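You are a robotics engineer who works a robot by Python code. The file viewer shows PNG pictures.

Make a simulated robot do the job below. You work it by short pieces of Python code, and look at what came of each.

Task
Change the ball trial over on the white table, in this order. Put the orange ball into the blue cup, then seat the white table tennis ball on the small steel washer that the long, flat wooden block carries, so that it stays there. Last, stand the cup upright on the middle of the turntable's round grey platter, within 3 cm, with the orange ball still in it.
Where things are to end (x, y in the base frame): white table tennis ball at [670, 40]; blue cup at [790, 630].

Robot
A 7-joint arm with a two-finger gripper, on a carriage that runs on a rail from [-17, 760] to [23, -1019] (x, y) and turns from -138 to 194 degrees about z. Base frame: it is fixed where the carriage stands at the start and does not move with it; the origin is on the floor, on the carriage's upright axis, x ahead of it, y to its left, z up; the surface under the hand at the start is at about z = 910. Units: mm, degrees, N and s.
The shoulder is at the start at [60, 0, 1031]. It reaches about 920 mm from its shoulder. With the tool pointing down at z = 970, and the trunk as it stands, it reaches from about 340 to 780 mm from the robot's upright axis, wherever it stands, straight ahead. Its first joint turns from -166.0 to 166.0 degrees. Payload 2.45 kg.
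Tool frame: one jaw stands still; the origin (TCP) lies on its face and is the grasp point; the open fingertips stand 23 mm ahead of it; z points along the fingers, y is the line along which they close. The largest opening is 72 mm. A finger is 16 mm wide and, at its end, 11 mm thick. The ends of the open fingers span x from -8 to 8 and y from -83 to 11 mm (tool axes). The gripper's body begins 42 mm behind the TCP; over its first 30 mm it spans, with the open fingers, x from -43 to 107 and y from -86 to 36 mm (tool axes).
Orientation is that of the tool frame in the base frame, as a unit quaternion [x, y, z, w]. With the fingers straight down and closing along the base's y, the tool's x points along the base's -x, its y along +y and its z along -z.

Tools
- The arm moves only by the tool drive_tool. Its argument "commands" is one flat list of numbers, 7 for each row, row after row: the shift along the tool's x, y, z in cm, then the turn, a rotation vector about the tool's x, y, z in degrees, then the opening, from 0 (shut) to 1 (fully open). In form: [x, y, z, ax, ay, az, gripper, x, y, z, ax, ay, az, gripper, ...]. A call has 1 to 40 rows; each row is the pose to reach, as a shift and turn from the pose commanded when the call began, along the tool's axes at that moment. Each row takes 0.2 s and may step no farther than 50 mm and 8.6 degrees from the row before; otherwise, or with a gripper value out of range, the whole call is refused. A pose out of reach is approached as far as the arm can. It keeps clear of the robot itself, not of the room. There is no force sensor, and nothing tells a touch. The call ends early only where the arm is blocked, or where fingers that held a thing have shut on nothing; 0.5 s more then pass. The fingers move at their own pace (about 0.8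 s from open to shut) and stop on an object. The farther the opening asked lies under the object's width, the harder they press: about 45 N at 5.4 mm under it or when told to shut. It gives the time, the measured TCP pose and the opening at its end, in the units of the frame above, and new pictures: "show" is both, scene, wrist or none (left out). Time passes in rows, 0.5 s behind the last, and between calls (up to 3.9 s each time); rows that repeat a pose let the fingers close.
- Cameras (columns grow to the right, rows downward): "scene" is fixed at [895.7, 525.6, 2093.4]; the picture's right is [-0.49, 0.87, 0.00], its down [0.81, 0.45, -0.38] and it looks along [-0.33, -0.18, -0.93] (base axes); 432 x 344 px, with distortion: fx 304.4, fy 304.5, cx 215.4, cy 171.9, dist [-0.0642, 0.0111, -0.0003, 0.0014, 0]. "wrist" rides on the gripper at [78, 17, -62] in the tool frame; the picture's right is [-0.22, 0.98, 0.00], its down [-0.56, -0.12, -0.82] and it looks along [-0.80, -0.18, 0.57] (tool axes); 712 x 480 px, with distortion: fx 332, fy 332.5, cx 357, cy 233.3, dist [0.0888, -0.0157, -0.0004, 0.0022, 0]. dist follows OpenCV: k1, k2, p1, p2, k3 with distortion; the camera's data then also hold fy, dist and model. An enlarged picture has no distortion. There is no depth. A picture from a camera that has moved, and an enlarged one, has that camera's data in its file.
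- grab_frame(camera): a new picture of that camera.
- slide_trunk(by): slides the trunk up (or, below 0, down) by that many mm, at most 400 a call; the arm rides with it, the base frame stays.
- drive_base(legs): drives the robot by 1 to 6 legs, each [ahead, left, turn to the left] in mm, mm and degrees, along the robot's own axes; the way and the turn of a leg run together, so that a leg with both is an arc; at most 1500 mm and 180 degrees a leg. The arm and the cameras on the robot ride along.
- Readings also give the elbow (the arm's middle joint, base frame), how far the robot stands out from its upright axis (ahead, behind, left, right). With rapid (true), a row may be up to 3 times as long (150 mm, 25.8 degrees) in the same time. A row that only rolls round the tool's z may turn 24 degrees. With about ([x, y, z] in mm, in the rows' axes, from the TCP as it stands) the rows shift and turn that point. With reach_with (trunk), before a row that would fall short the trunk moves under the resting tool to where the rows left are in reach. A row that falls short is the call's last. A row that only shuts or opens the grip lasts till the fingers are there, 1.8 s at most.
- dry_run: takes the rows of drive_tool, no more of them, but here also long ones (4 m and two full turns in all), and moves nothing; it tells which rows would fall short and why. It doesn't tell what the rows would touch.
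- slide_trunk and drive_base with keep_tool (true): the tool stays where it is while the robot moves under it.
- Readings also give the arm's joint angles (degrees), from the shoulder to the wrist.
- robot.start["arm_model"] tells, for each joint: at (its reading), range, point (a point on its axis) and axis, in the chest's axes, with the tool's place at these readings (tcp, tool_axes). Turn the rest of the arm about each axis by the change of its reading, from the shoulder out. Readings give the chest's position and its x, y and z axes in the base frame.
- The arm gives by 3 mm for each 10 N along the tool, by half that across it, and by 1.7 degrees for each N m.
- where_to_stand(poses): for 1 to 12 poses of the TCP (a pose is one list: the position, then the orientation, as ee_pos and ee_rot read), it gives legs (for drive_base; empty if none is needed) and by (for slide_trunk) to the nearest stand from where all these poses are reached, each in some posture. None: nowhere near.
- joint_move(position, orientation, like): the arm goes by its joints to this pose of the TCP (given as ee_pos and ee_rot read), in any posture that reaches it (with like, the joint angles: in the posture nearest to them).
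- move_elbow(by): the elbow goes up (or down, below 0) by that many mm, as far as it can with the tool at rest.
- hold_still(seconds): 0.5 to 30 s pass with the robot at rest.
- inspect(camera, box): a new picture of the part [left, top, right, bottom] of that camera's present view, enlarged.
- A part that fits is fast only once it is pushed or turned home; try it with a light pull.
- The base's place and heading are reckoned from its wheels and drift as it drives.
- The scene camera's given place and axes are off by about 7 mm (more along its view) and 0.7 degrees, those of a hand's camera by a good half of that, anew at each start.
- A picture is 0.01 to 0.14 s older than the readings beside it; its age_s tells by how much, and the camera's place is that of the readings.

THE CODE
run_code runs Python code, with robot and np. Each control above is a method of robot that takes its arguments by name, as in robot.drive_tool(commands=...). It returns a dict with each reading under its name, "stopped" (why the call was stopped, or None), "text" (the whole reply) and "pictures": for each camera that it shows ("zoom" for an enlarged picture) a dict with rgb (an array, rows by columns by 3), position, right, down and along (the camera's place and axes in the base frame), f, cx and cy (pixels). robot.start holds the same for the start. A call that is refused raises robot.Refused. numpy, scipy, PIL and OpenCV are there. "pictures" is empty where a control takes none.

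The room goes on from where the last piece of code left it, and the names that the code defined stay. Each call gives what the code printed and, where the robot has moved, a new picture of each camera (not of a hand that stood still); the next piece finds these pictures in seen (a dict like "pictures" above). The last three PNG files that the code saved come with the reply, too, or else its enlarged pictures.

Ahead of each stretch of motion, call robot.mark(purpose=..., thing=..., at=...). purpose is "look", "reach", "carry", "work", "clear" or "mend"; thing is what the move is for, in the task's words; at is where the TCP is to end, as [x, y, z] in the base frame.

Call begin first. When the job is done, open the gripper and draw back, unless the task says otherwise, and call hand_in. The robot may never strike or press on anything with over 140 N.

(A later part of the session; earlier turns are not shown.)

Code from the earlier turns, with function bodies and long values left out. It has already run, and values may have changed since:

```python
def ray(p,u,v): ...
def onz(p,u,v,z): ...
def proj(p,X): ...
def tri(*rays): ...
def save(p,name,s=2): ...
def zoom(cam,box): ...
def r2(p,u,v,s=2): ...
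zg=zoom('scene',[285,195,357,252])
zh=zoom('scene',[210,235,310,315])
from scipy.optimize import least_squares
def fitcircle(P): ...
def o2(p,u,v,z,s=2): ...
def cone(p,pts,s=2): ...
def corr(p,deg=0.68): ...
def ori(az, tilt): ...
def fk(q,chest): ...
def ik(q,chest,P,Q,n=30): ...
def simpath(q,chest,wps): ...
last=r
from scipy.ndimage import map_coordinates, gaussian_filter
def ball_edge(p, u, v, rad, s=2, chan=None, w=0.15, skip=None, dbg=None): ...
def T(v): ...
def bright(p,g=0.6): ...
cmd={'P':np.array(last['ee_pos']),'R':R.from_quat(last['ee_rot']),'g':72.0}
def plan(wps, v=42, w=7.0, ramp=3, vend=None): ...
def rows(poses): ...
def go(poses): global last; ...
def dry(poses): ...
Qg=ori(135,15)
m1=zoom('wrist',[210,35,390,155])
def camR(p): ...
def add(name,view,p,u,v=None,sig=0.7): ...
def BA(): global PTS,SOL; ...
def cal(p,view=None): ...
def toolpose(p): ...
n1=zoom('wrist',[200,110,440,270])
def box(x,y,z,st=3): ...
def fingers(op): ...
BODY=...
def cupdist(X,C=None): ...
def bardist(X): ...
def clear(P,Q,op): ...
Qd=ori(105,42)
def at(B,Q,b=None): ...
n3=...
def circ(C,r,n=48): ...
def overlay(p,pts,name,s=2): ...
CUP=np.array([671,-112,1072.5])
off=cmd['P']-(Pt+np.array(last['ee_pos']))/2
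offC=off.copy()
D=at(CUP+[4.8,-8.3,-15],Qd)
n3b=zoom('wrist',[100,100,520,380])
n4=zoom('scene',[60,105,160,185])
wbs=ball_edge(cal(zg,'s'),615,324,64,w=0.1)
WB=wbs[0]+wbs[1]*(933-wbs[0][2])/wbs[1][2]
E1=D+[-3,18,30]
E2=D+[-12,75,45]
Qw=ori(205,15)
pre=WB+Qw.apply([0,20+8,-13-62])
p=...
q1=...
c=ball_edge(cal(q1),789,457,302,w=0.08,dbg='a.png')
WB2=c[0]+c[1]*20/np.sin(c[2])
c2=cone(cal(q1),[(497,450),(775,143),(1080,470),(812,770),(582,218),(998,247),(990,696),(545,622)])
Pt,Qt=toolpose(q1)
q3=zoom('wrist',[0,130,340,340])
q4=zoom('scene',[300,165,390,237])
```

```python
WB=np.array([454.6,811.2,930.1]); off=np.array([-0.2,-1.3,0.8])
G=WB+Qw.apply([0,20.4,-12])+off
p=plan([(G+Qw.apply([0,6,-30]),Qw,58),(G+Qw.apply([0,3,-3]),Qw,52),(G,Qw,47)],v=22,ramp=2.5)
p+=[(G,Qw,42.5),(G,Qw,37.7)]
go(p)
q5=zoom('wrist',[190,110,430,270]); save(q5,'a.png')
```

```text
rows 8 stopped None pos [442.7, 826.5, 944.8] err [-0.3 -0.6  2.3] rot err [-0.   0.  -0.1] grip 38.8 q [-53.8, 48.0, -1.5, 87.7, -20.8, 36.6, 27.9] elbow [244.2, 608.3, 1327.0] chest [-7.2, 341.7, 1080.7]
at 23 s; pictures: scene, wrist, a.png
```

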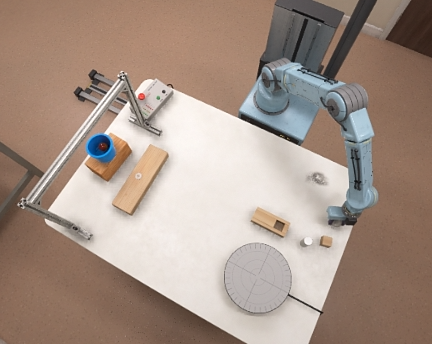

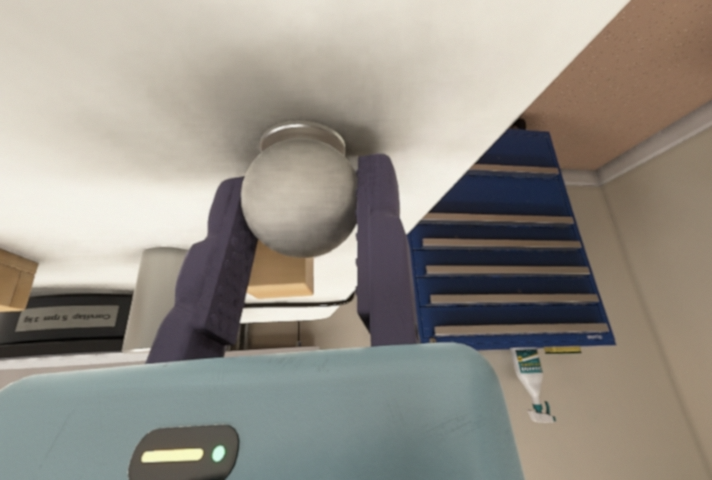

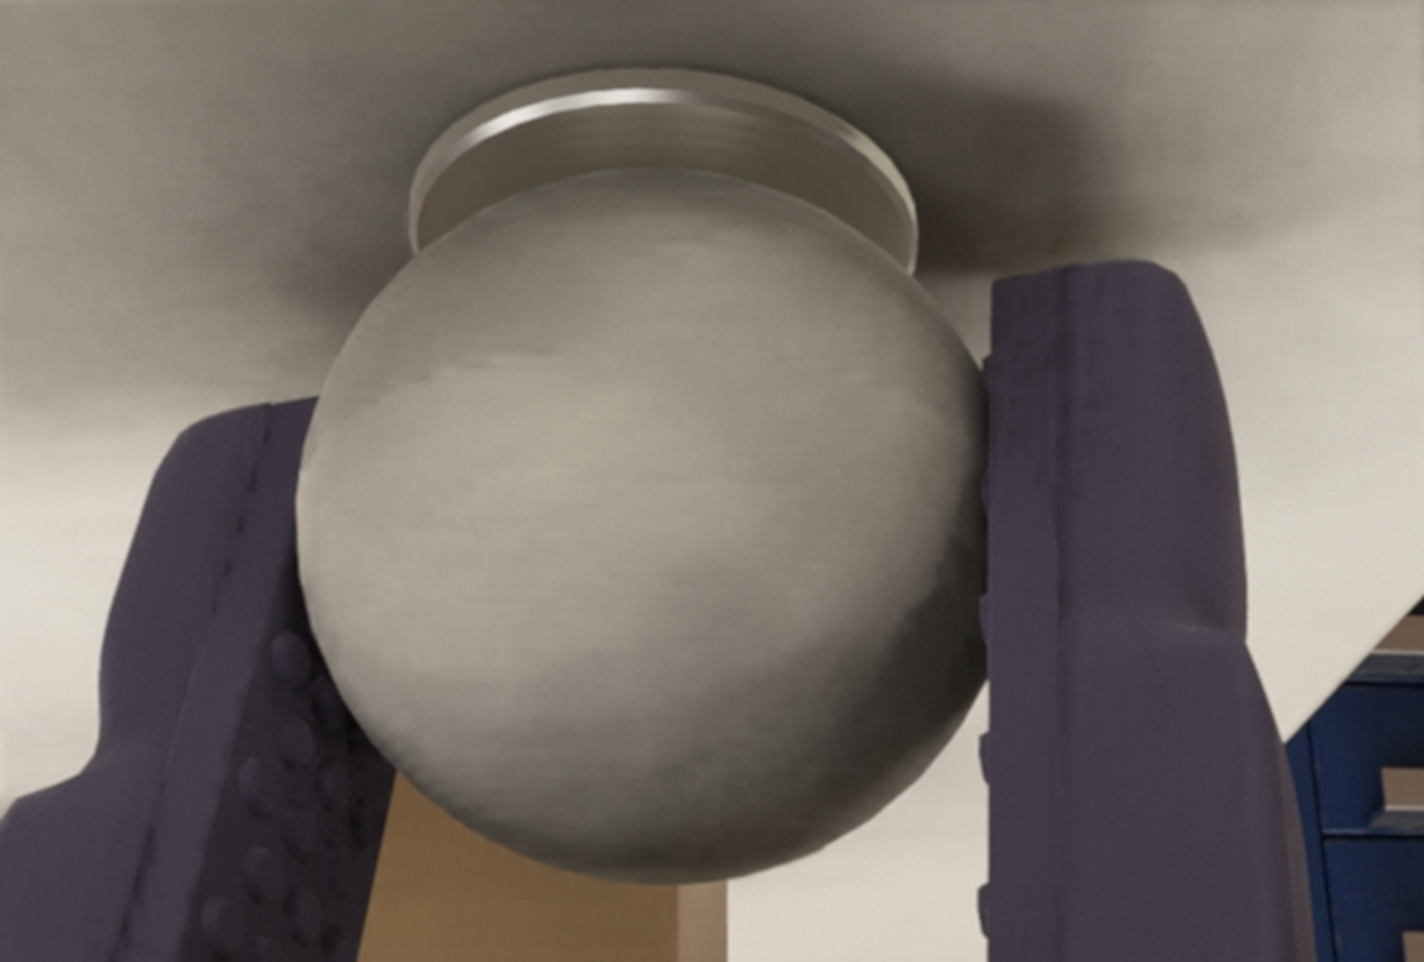

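```python
c=ball_edge(cal(q5),660,526,360,w=0.06,skip=[(0,30),(330,360)]); Xb=c[0]+c[1]*20/np.sin(c[2]); Pt,Qt=toolpose(q5); bw=Qt.inv().apply(Xb-Pt); print(Xb,bw)
off=np.array([1.5,0,0.5]); SEAT=np.array([674,37.6,970.8])
H=at(SEAT+[0,0,25],Qg,bw)
P0=cmd['P']
p=plan([(P0+[-3,-3,45],ori(204,15),37.7),([465,700,1045],ori(193,15),37.7),([650,160,1050],ori(143,15),37.7),(H+[-1,6,18],ori(135.5,15),37.7),(H,Qg,37.7)],v=48,ramp=4); dry(p)
robot.mark(purpose='carry',thing='white table tennis ball',at=[float(x) for x in at(SEAT,Qg,bw)])
go(p)
s1=zoom('wrist',[190,110,430,270]); save(s1,'a.png')
s2=zoom('wrist',[235,70,385,170]); save(s2,'b.png')
print(proj(cal(s2),[674,37.6,951.5])*2)
```

```text
inliers 71 75
[454.4 811.8 929.2] [  0.3 -20.4  14.4]
every row is in reach
rows 23 stopped None pos [686.3, 53.9, 1009.9] err [-1.2 -0.5 -0.4] rot err [-0.3 -0.1  0.1] grip 38.8 q [16.2, 53.5, -14.9, 63.8, -7.4, 58.0, 1.5] elbow [383.0, 238.4, 1292.4] chest [-7.2, 341.7, 1080.7]
[607.5 224.8]
at 28 s; pictures: scene, wrist, a.png, b.png
```

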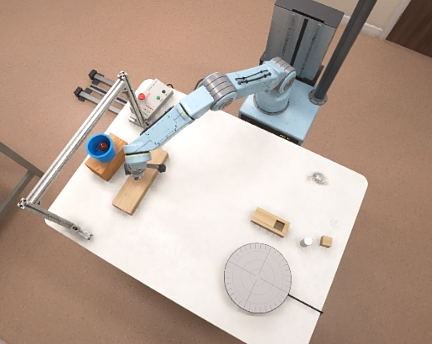

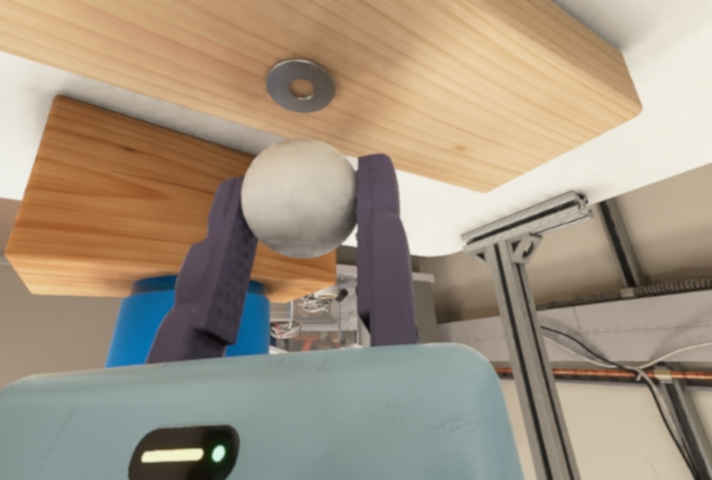

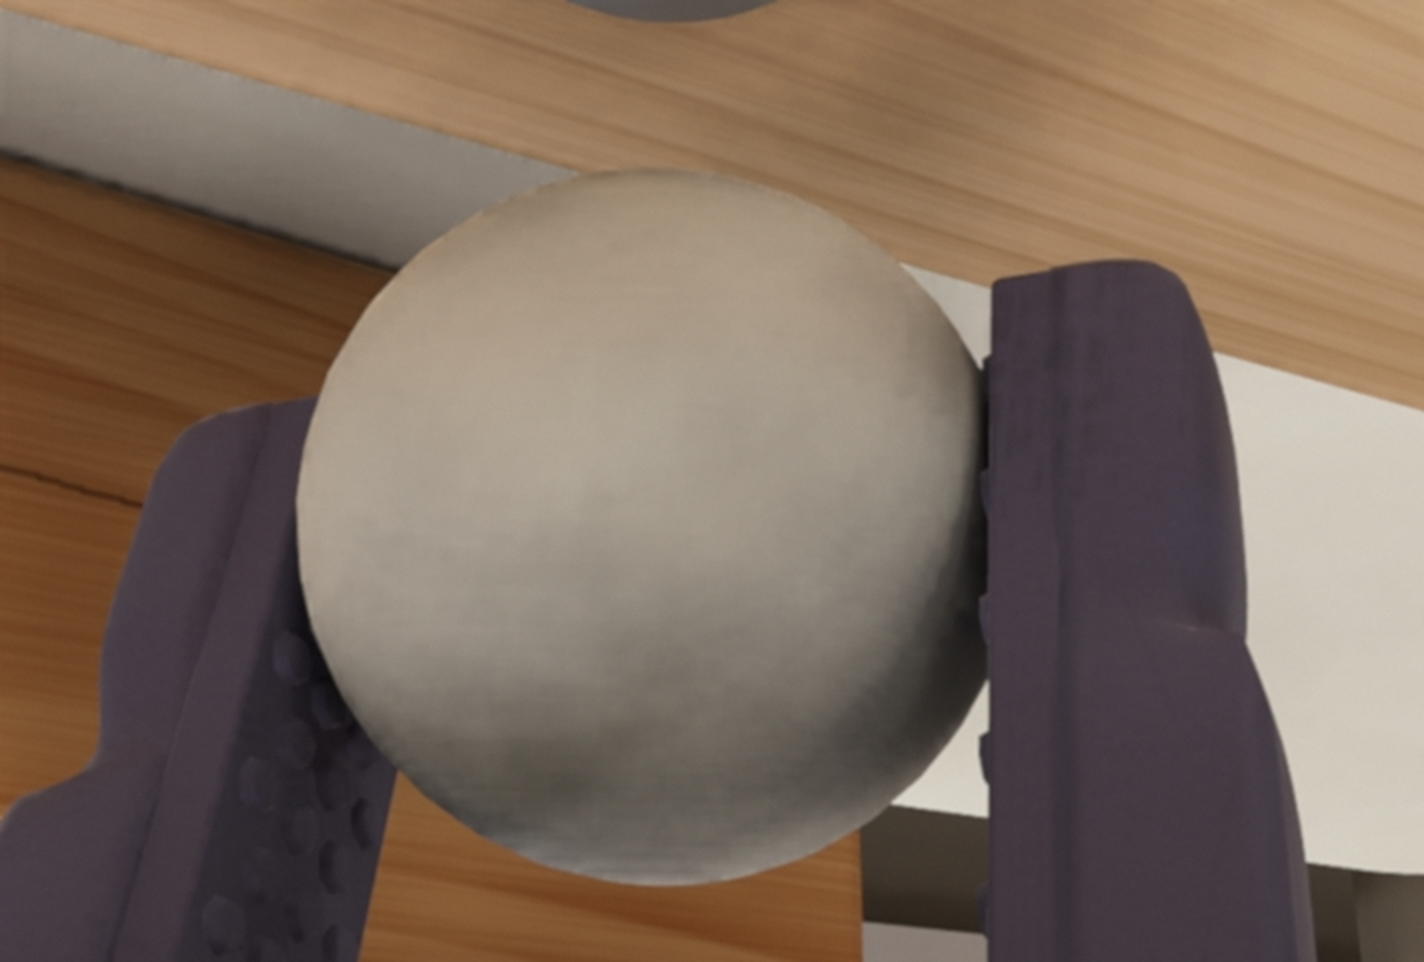

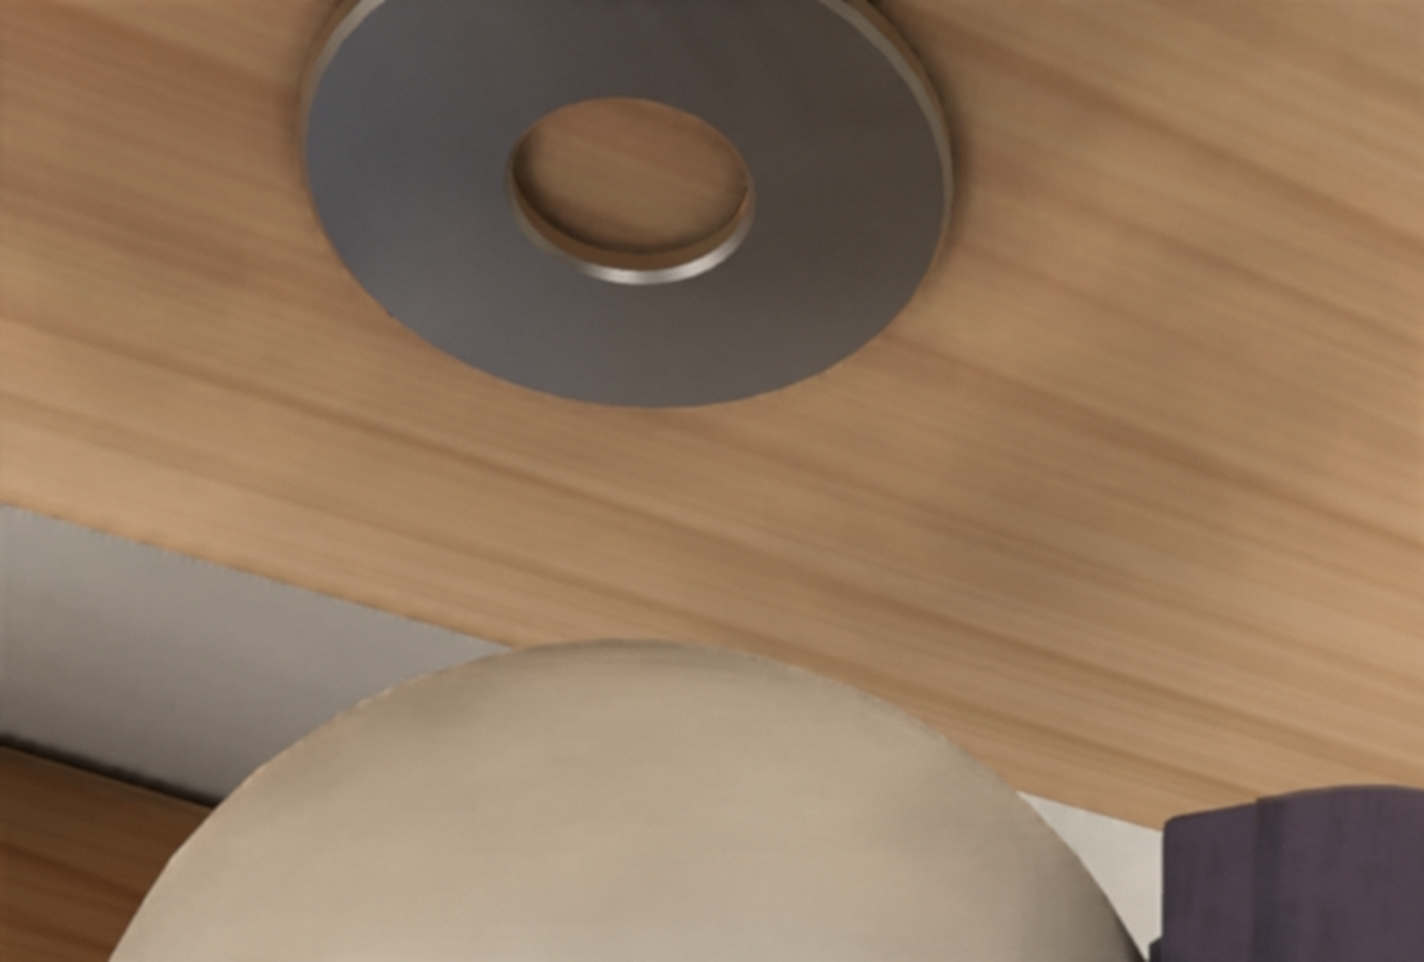

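```python
s3=zoom('wrist',[241,46,361,126]); save(s3,'a.png')
s4=zoom('wrist',[400,90,660,263]); save(s4,'b.png')
def ring_pts(p,C,r,angs=None,w=0.9,sign=1):
    im=gaussian_filter(p['rgb'].astype(float),(.8,.8,0))[...,0];out=[]
    for a in np.radians(np.arange(0,360,6) if angs is None else angs):
        rr=np.linspace(r-w,r+w,61);uv=np.array([proj(p,np.array(C)+[x*np.cos(a),x*np.sin(a),0]) for x in rr])
        g=sign*np.gradient(map_coordinates(im,[uv[:,1],uv[:,0]],order=1));out.append(uv[np.argmax(gaussian_filter(g,1.5))])
    return np.array(out)
def rfit(P):
    P=np.array(P)[:,:2]
    r=least_squares(lambda a:np.linalg.norm(P-a[:2],axis=1)-a[2],[*P.mean(0),12],loss='soft_l1',f_scale=.05); return r.x.round(2).tolist(), round(np.median(np.abs(r.fun)),3)
wm=[(487,250),(520,184),(600,135),(690,123),(780,143),(860,197),(915,272)]
wn=[(432,250),(460,205),(540,156),(640,141),(740,157),(820,203),(862,265)]
ws=[(306,160),(340,55),(388,312),(500,379),(660,407),(800,380),(900,315),(944,195),(900,80)]
c=ball_edge(cal(m1),699,520,325,w=0.1); print('ob in m1',c[0]+c[1]*17.5/np.sin(c[2]))
for z in (950,951,952,953):
    print(z,rfit([o2(cal(m1),*q,z) for q in wm]),rfit([o2(cal(n1),*q,z) for q in wn]),rfit([o2(cal(s2),*q,z) for q in ws]))
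C0=[*rfit([o2(cal(s2),*q,951.5) for q in ws])[0][:2],951.5]
pts=ring_pts(cal(s3),C0,12.5)
for z in (950,951,952,953): print(z,rfit([onz(cal(s3),*q,z) for q in pts]))
c=ball_edge(cal(s1),660,526,360,w=0.06,skip=[(0,30),(330,360)]); Xb=c[0]+c[1]*20/np.sin(c[2]); Pt,Qt=toolpose(s1); print('white',Xb,Qt.inv().apply(Xb-Pt),Pt-cmd['P'],np.degrees((Qt*Qg.inv()).as_rotvec()))
print(s1['position'],s3['position'])
```

```text
inliers 67 90
ob in m1 [673.3  37.2 968.6]
950 ([674.06, 35.57, 12.77], np.float64(0.053)) ([676.37, 35.48, 12.79], np.float64(0.031)) ([674.76, 38.05, 12.65], np.float64(0.067))
951 ([673.68, 36.46, 12.67], np.float64(0.053)) ([675.72, 36.84, 12.61], np.float64(0.031)) ([674.34, 39.03, 12.52], np.float64(0.066))
952 ([673.29, 37.36, 12.57], np.float64(0.052)) ([675.07, 38.2, 12.42], np.float64(0.031)) ([673.91, 40.01, 12.39], np.float64(0.065))
953 ([672.91, 38.25, 12.47], np.float64(0.051)) ([674.42, 39.57, 12.24], np.float64(0.031)) ([673.48, 40.99, 12.26], np.float64(0.064))
950 ([674.71, 38.12, 12.73], np.float64(0.013))
951 ([674.29, 39.1, 12.6], np.float64(0.013))
952 ([673.86, 40.08, 12.47], np.float64(0.013))
953 ([673.44, 41.05, 12.34], np.float64(0.013))
inliers 67 75
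white [675.6  38.2 996.1] [  0.3 -20.4  14.3] [ 0.   0.6 -0.4] [-0.3 -0.   0.1]
[ 634.8  131.7 1048.9] [ 634.8  131.7 1048.9]
at 28 s; pictures: a.png, b.png
```

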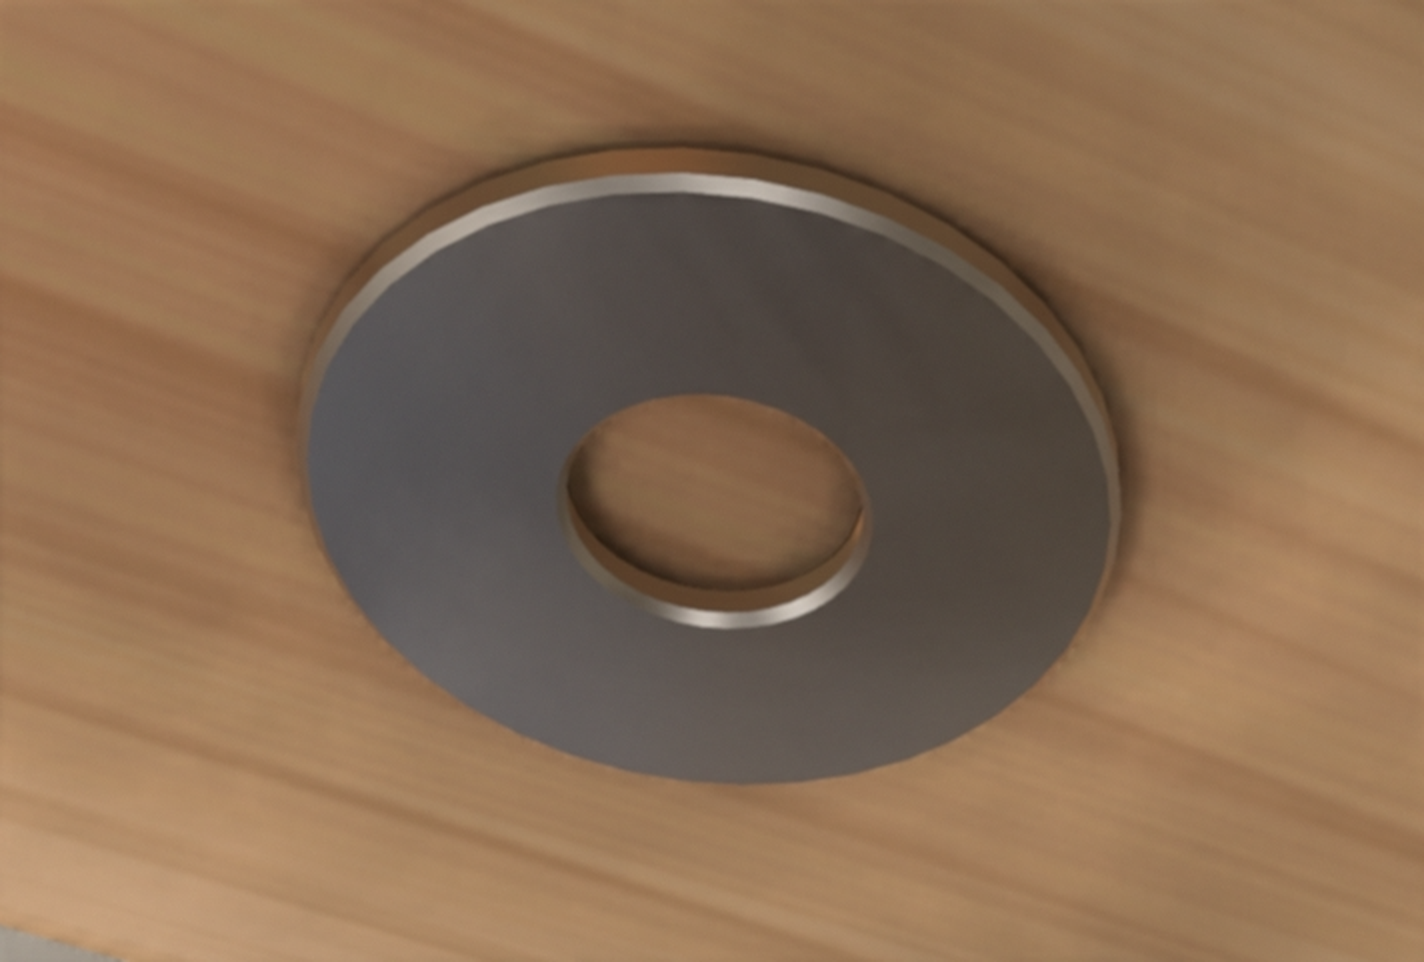

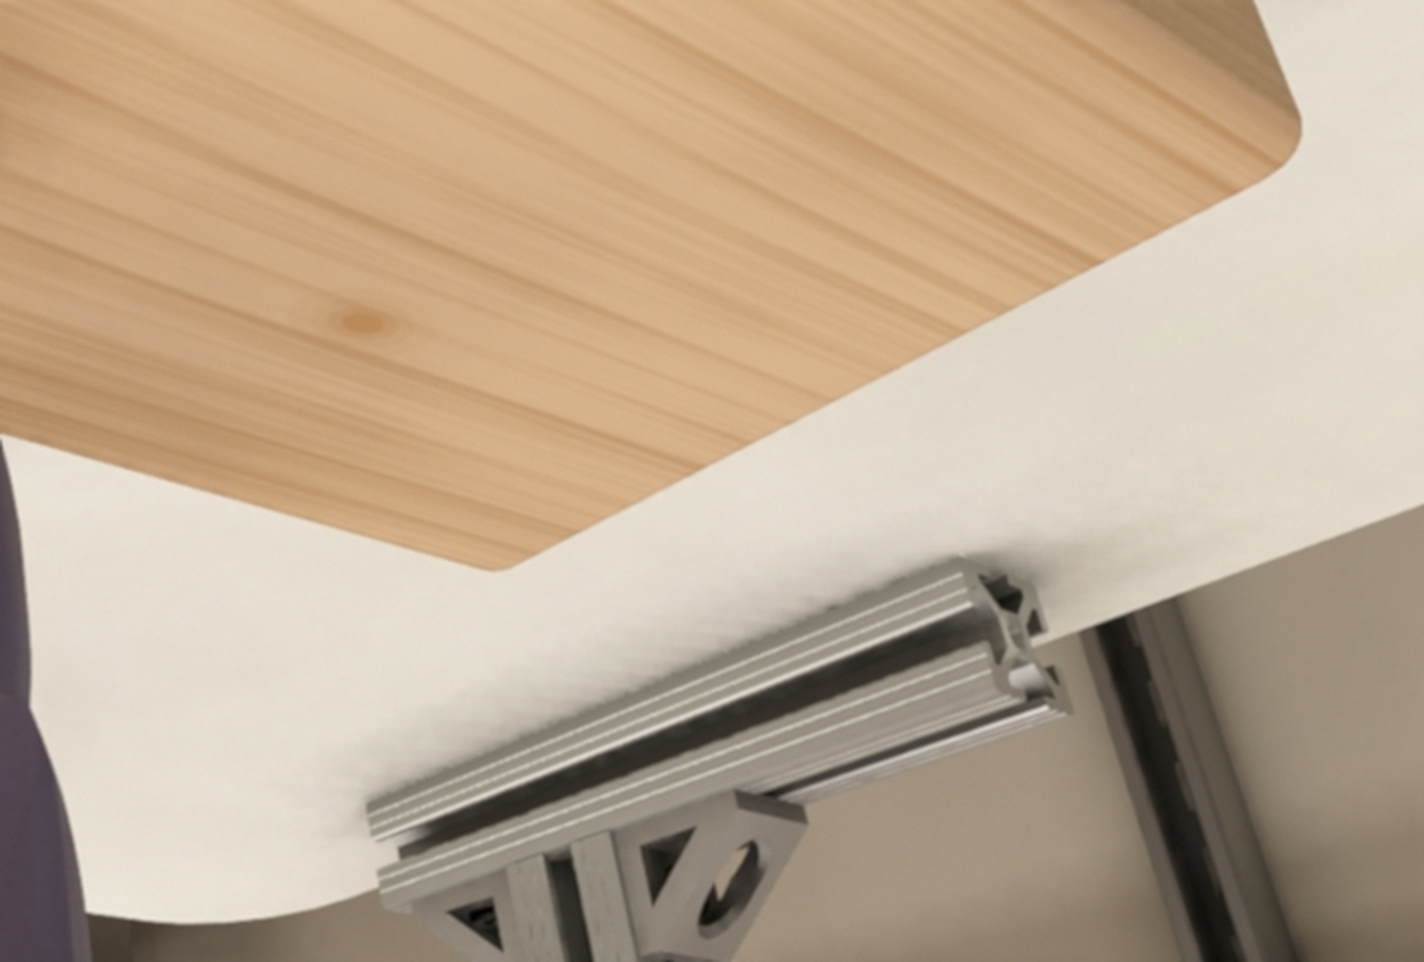

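```python
Tg=cmd['P']+[-1.2,0.9,-25.3]
go(plan([(Tg,Qg,37.7)],v=12,ramp=2.5))
s5=zoom('wrist',[190,110,430,270]); save(s5,'a.png')
def seatcheck(p,u=660,v=526):
    c=ball_edge(cal(p),u,v,360,w=0.07,skip=[(0,30),(330,360)]); Xb=c[0]+c[1]*20/np.sin(c[2])
    C=np.array([Xb[0],Xb[1],Xb[2]-19.4])
    for it in range(3):
        pts=ring_pts(cal(p),C,12.6,angs=np.arange(30,200,4),w=2.5 if it==0 else .7)
        zs=np.array([948,954.]);F=np.array([rfit([onz(cal(p),*q,z) for q in pts])[0] for z in zs]);t=(12.6-F[0,2])/(F[1,2]-F[0,2])
        C=np.r_[F[0,:2]+t*(F[1,:2]-F[0,:2]),zs[0]+6*t]
    print('ball',Xb,'washer',C,'diff',Xb-C-[0,0,19.37],rfit([onz(cal(p),*q,C[2]) for q in pts]))
    overlay(cal(p),circ(Xb-[0,0,19.37],12.6),'a.png')
seatcheck(s5)
```

```text
rows 5 stopped None pos [686.1, 55.4, 983.7] err [-0.2  0.1 -1.3] rot err [-0.3 -0.1  0.1] grip 38.8 q [16.2, 54.9, -14.5, 65.7, -6.1, 54.1, 2.7] elbow [389.7, 235.7, 1284.6] chest [-7.1, 341.6, 1080.7]
inliers 68 75
ball [674.6  38.1 970.3] washer [674.3  37.5 950.7] diff [0.3 0.6 0.2] ([674.31, 37.49, 12.6], np.float64(0.018))
at 29 s; pictures: scene, wrist, a.png
```

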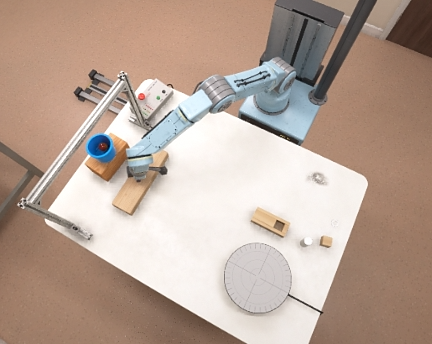

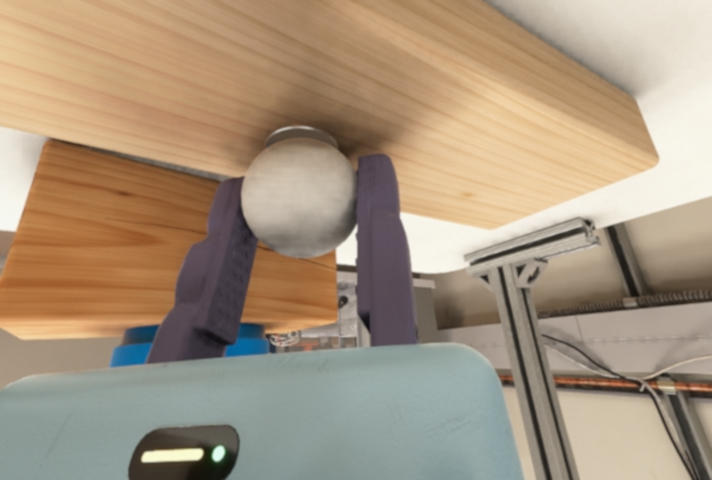

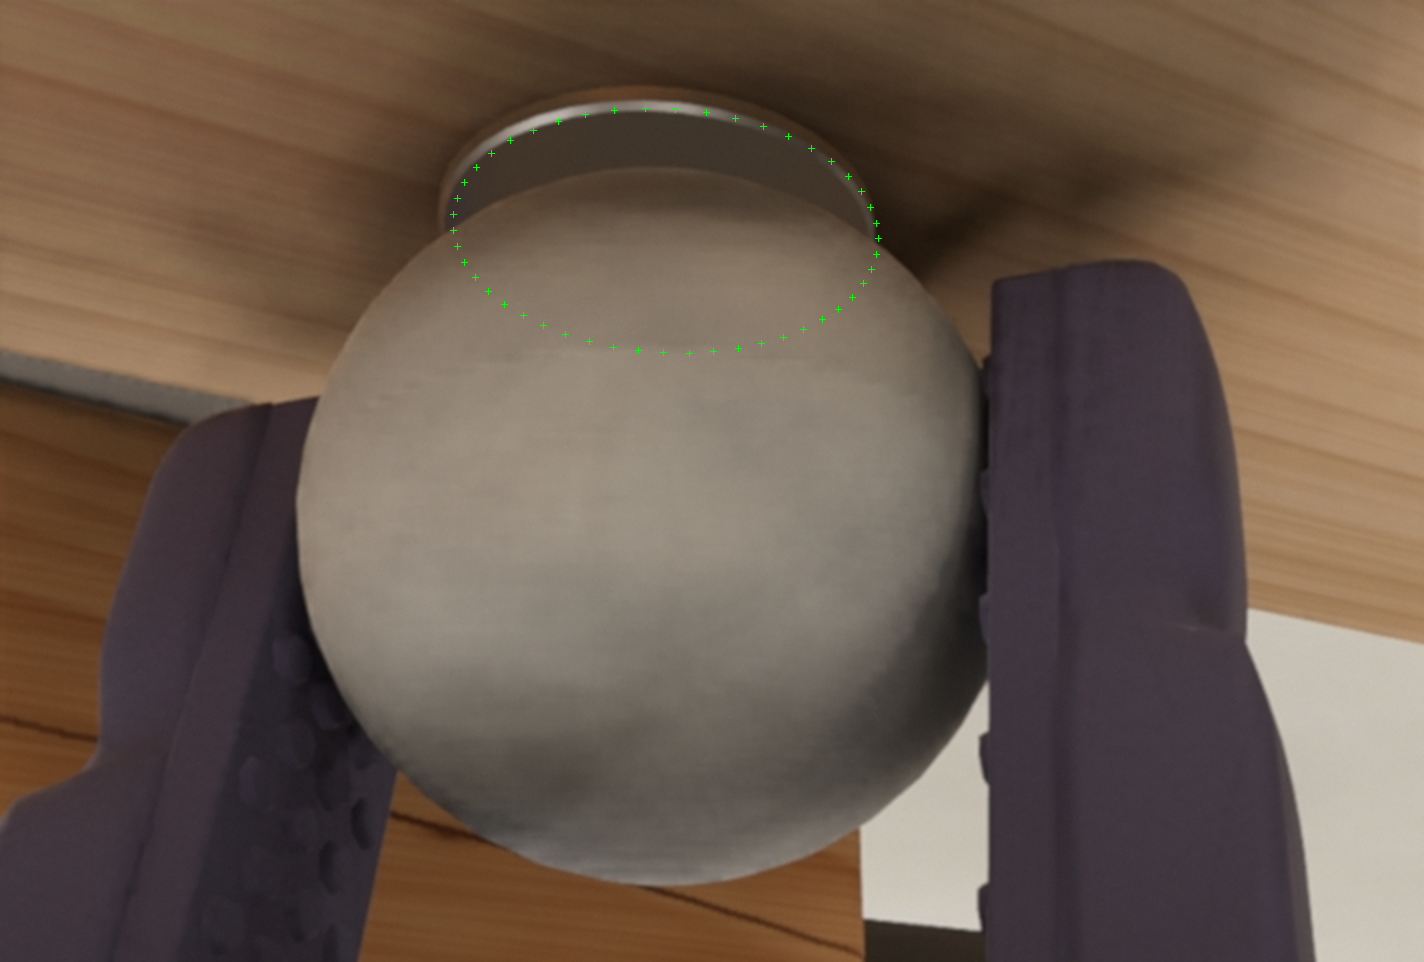

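```python
P0=cmd['P'].copy()
p=[(P0,Qg,42),(P0+Qg.apply([0,0.7,0]),Qg,46),(P0+Qg.apply([0,3,-1]),Qg,50),(P0+Qg.apply([0,4.5,-8]),Qg,50),(P0+Qg.apply([0,5,-24]),Qg,50),(P0+Qg.apply([0,5,-42]),Qg,50)]
robot.mark(purpose='clear',thing='white table tennis ball',at=[float(x) for x in p[-1][0]])
go(p)
s6=zoom('wrist',[170,40,410,200]); save(s6,'a.png')
```

```text
rows 6 stopped None pos [682.5, 66.0, 1026.5] err [ 0.3 -0.6  1. ] rot err [-0.3 -0.1  0.1] grip 49.5 q [14.9, 50.9, -15.3, 66.3, -7.7, 58.3, 2.1] elbow [377.2, 247.2, 1305.7] chest [-7.0, 341.6, 1080.7]
at 31 s; pictures: scene, wrist, a.png
```

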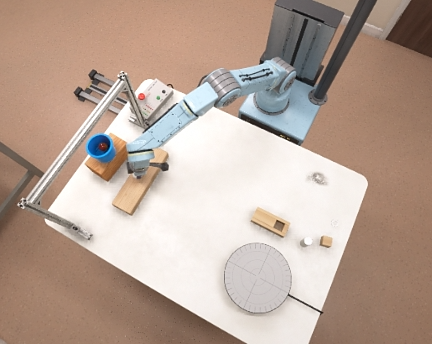

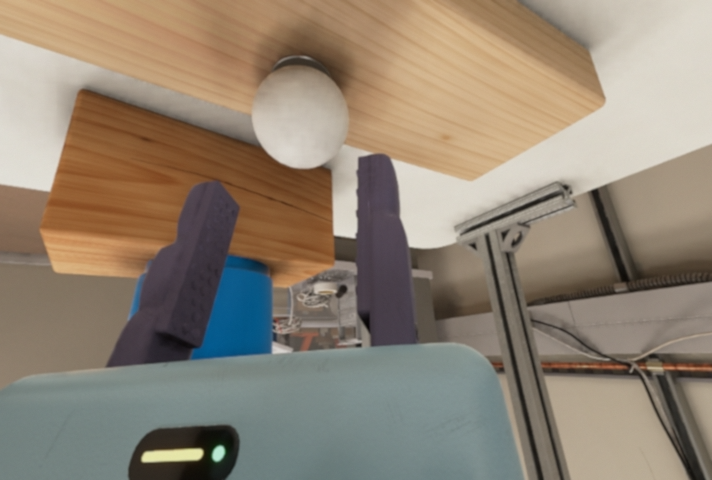

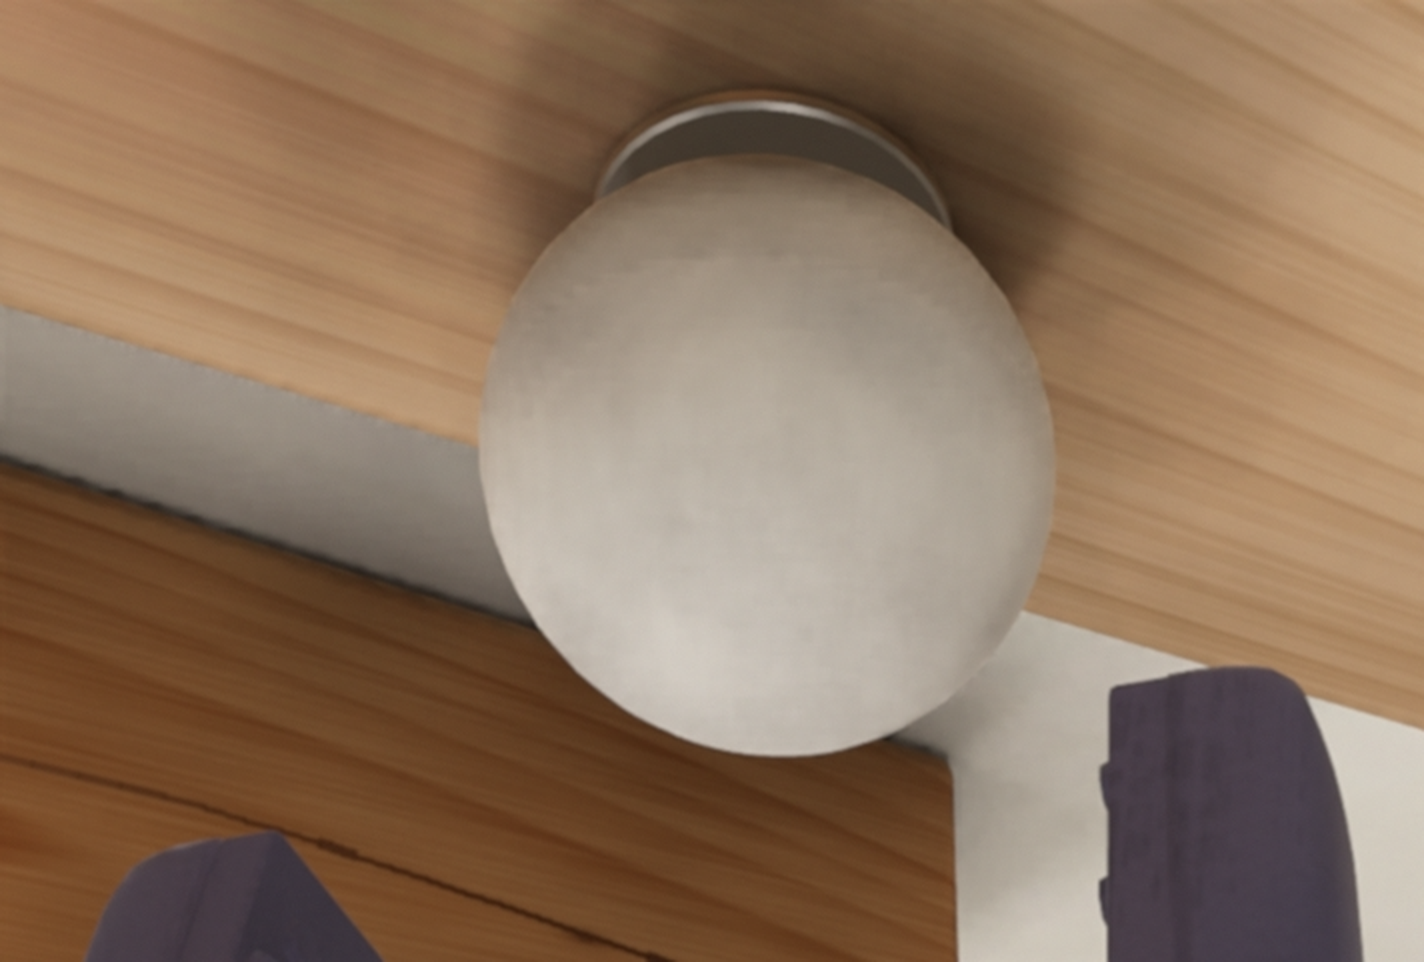

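```python
add('wb','w5',q1,ball_edge(q1,789,457,302,w=0.08),sig=.3); add('wb','s',zg,ball_edge(zg,615,324,64,w=0.1),sig=.5)
add('cu1','w5',q3,1054,308,.8);add('cu1','s',zg,462,482,.8)
add('cu2','w5',q3,1293,297,.8);add('cu2','s',zg,566,511,.8)
add('cu3','w5',q3,1323,393,.8);add('cu3','s',zg,551,615,.8)
add('cu4','w5',q3,1118,406,.8);add('cu4','s',zg,445,585,.8)
add('tt3','w5',q3,272,679,.8);add('tt3','s',zh,520,106,.7)
add('knot','w6',s4,364,321,.4);add('lbc','w6',s4,498,572);add('foot','w6',s4,961,556,1);add('foot2','w6',s4,367,802,1)
SOL0=SOL; BA()
print('ob',PTS['ob'],'tt',PTS['tt'],PTS['tt1'],PTS['tt2'],PTS['tt3'])
SOL1=SOL; 
overlay(cal(q3,'w5'),circ([PTS['tt'][0],PTS['tt'][1],PTS['tt3'][2]],120,90),'b.png')
SOL=SOL0
overlay(cal(n3b),circ(CUP-[0,0,5.5],50.3)+circ(CUP-[0,0,15],44)+circ(CUP-[0,0,40],44),'a.png')
Qc=ori(120,43); hdir=np.array([np.cos(np.radians(120)),np.sin(np.radians(120)),0])
GC=CUP+[0,0,-3]+2.7*hdir+Qc.apply([0,50.6,-4]); off=offC.copy()
print(GC,clear(GC,Qc,28),clear(GC+[0,0,15],Qc,12))
preC=GC+Qc.apply([0,7,-30])+[0,0,14]
p=plan([(np.array([700,30,1092])+off,ori(125,33),36),(np.array([708,-25,1116])+off,Qc,32),(preC+off,Qc,32)],v=35,ramp=2.5)
for P,Q,g in p: print(P,{k:round(v) for k,v in clear(P-off,Q,g).items()},round(np.linalg.norm(P-off+Q.apply(np.r_[BODY,np.concatenate(fingers(g))])-SEAT,axis=1).min()-20))
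dry(p+[(GC+off,Qc,30)])
```

```text
inliers 78 90
inliers 76 90
cost 10.753698461884458 mount [-0.29 -2.2  -2.15  0.07 -0.32  0.18] {'ob': np.float64(35.12120905651481), 'wb': np.float64(39.9873418383469)}
s [ 3.98 -4.04 -1.67  0.24 -0.55 -0.13]
w0 [ 1.12 -0.09  0.    0.    0.01 -0.05]
w1 [-0.36  0.    0.31 -0.02  0.    0.04]
w2 [ 0.41  0.65 -0.39  0.06  0.    0.01]
w5 [-0.03 -0.22 -0.07 -0.01  0.01 -0.06]
w6 [-0.21 -0.38  0.16 -0.04 -0.03 -0.02]
{'A': [582.3, -151.1, 997.2], 'B': [586.4, -66.0, 997.5], 'C': [587.5, -65.4, 913.2], 'D': [750.4, -74.3, 912.6], 'E': [751.0, -74.2, 997.7], 'cu1': [531.2, 783.1, 943.8], 'cu2': [523.7, 815.8, 943.9], 'cu3': [556.7, 823.6, 944.0], 'cu4': [564.4, 790.9, 944.2], 'foot': [958.9, 5.4, 911.8], 'foot2': [960.3, -124.5, 912.3], 'kn2': [583.6, -108.4, 979.4], 'kn3': [619.2, -66.5, 933.1], 'knot': [763.1, 39.4, 948.8], 'lab': [583.5, -103.7, 932.5], 'lbc': [820.7, 9.9, 948.0], 'np': [458.0, -91.7, 1259.6], 'ob': [673.9, 38.2, 967.8], 'tt': [787.3, 628.1, 964.9], 'tt1': [789.9, 512.7, 964.4], 'tt2': [902.6, 631.2, 964.9], 'tt3': [672.2, 625.7, 963.6], 'wb': [454.1, 811.0, 930.2]}
ob [673.9  38.2 967.8] tt [787.3 628.1 964.9] [789.9 512.7 964.4] [902.6 631.2 964.9] [672.2 625.7 963.6]
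[ 712.1  -82.  1072.4] {'fix': np.float64(-0.3892318123371368), 'mov': np.float64(11.208327321015371), 'body': np.float64(17.002303073231815), 'bar': np.float64(40.83365285865518), 'wrist': np.float64(44.178081812211246)} {'fix': np.float64(-0.39901859711646637), 'mov': np.float64(1.713095733530838), 'body': np.float64(32.002303073231815), 'bar': np.float64(31.341279499404777), 'wrist': np.float64(42.03962844923622)}
[ 684.    66.2 1031.7] {'fix': 124, 'mov': 83, 'body': 71, 'bar': 124, 'wrist': 121} 27
[ 688.4   62.8 1046.3] {'fix': 119, 'mov': 81, 'body': 75, 'bar': 125, 'wrist': 126} 37
[ 694.5   52.3 1066.1] {'fix': 105, 'mov': 69, 'body': 80, 'bar': 118, 'wrist': 129} 55
[ 700.    37.4 1083.7] {'fix': 89, 'mov': 55, 'body': 84, 'bar': 104, 'wrist': 129} 74
[ 704.8   19.6 1098.5] {'fix': 73, 'mov': 41, 'body': 89, 'bar': 91, 'wrist': 125} 93
[ 708.9   -5.3 1110.8] {'fix': 56, 'mov': 30, 'body': 87, 'bar': 73, 'wrist': 114} 96
[ 710.2  -35.1 1114. ] {'fix': 36, 'mov': 21, 'body': 72, 'bar': 51, 'wrist': 89} 86
[ 710.2  -53.9 1109.7] {'fix': 21, 'mov': 17, 'body': 61, 'bar': 38, 'wrist': 70} 79
[ 710.2  -60.7 1107. ] {'fix': 16, 'mov': 18, 'body': 56, 'bar': 35, 'wrist': 63} 75
every row is in reach
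at 31 s; pictures: scene, wrist, b.png, a.png
```

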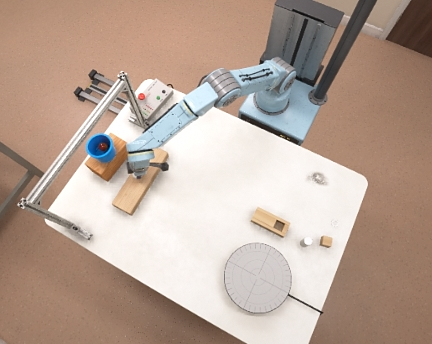

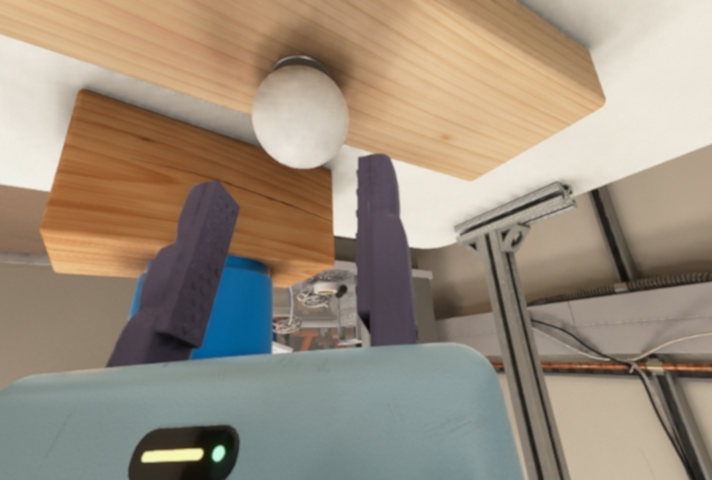

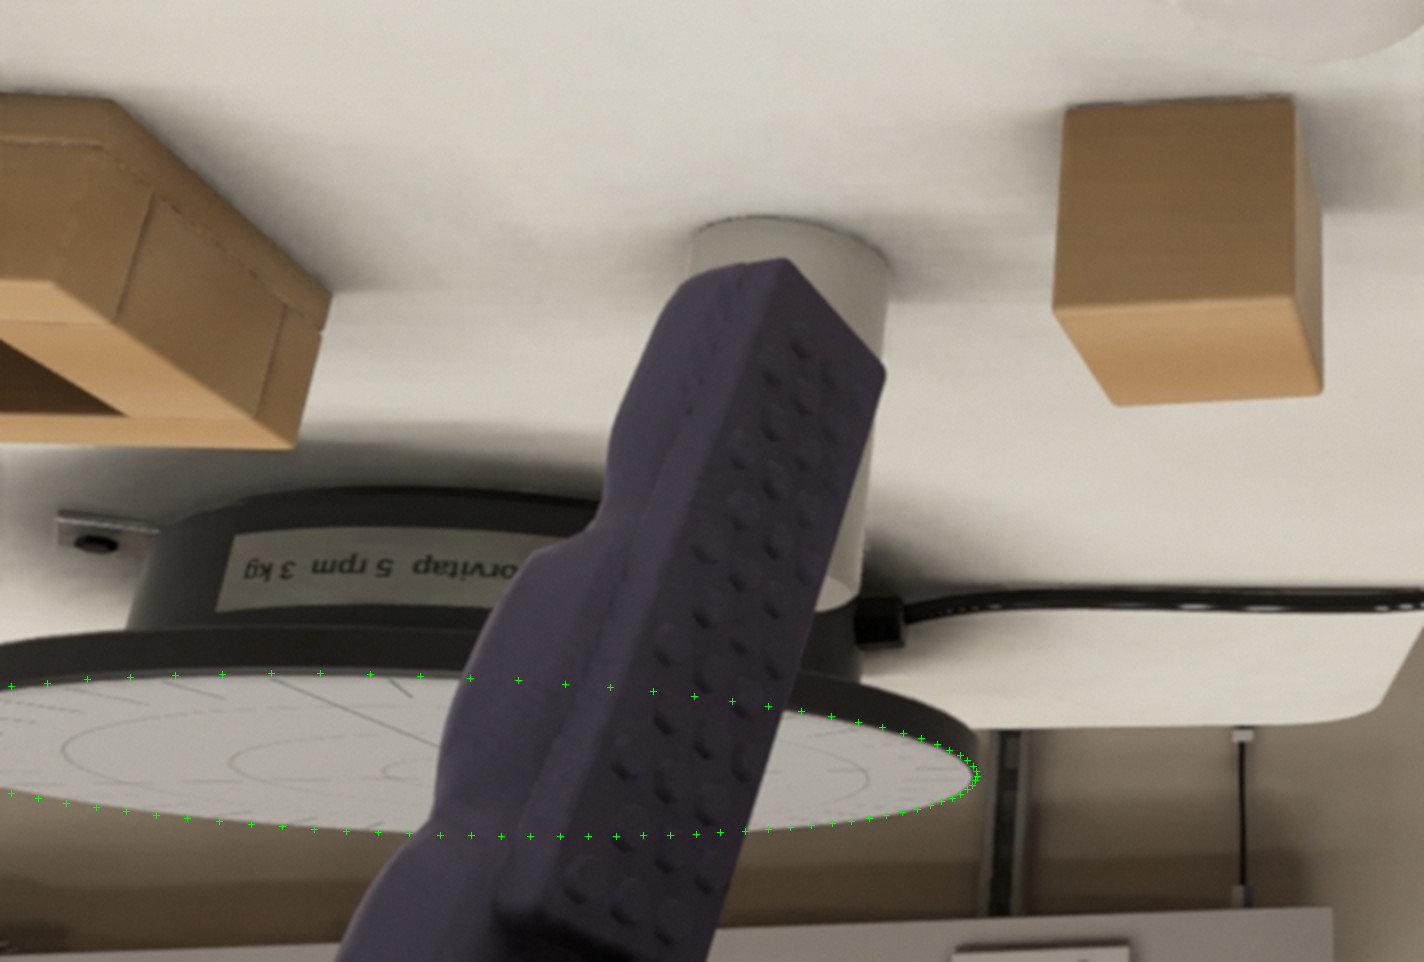

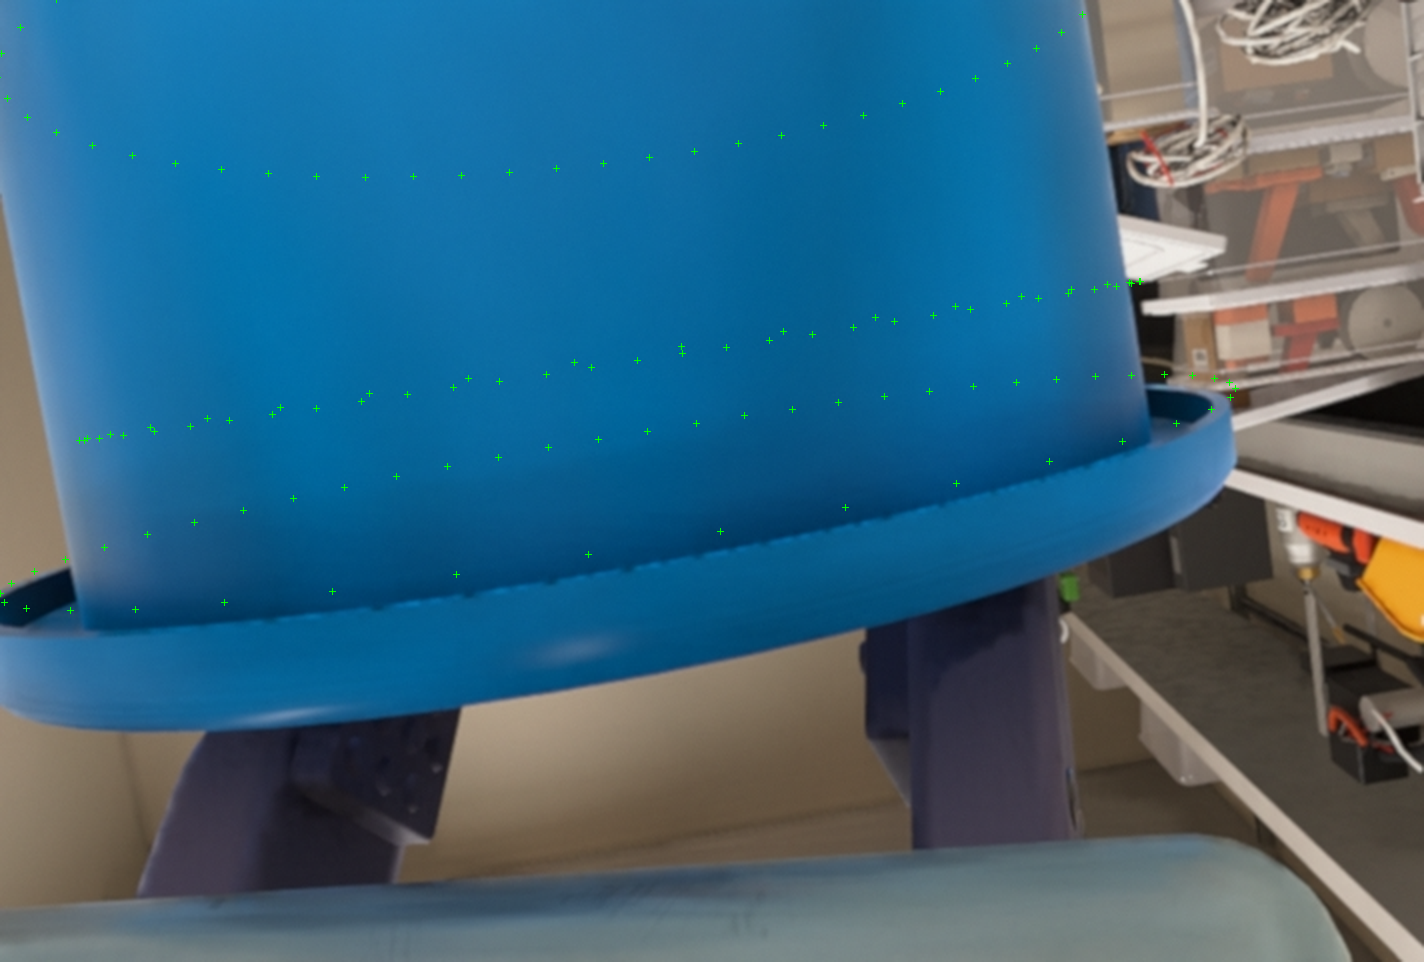

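```python
off=np.array([1.5,-0.3,-0.3]); G=GC+off+[0,0,0.5]
p=plan([(np.array([700,30,1092])+off,ori(125,33),36),(np.array([708,-25,1116])+off,Qc,32),(preC+off,Qc,32),(G+Qc.apply([0,5,-4])+[0,0,2],Qc,30),(G,Qc,24)],v=32,ramp=4)
print([round(min(clear(P-off,Q,g).values())) for P,Q,g in p])
p+=[(G,Qc,15),(G,Qc,0)]
robot.mark(purpose='reach',thing='blue cup',at=[float(x) for x in GC])
go(p)
t1=zoom('scene',[70,115,170,195]); save(t1,'a.png')
Wc=robot.grab_frame(camera='wrist')['pictures']['wrist']
overlay(cal(Wc),circ(CUP-[0,0,4.5],50.3)+circ(CUP-[0,0,74],38),'b.png')
```

```text
[71, 72, 76, 64, 50, 36, 25, 19, 9, 6, 3, 0]
rows 14 stopped None pos [714.6, -82.3, 1072.5] err [ 1.  -0.  -0.1] rot err [0.2 0.1 0.2] grip 12.4 q [17.0, 59.1, -29.4, 51.9, -7.9, 41.0, 23.3] elbow [397.3, 221.5, 1262.9] chest [-7.3, 341.7, 1080.8]
at 35 s; pictures: scene, wrist, a.png, b.png
```

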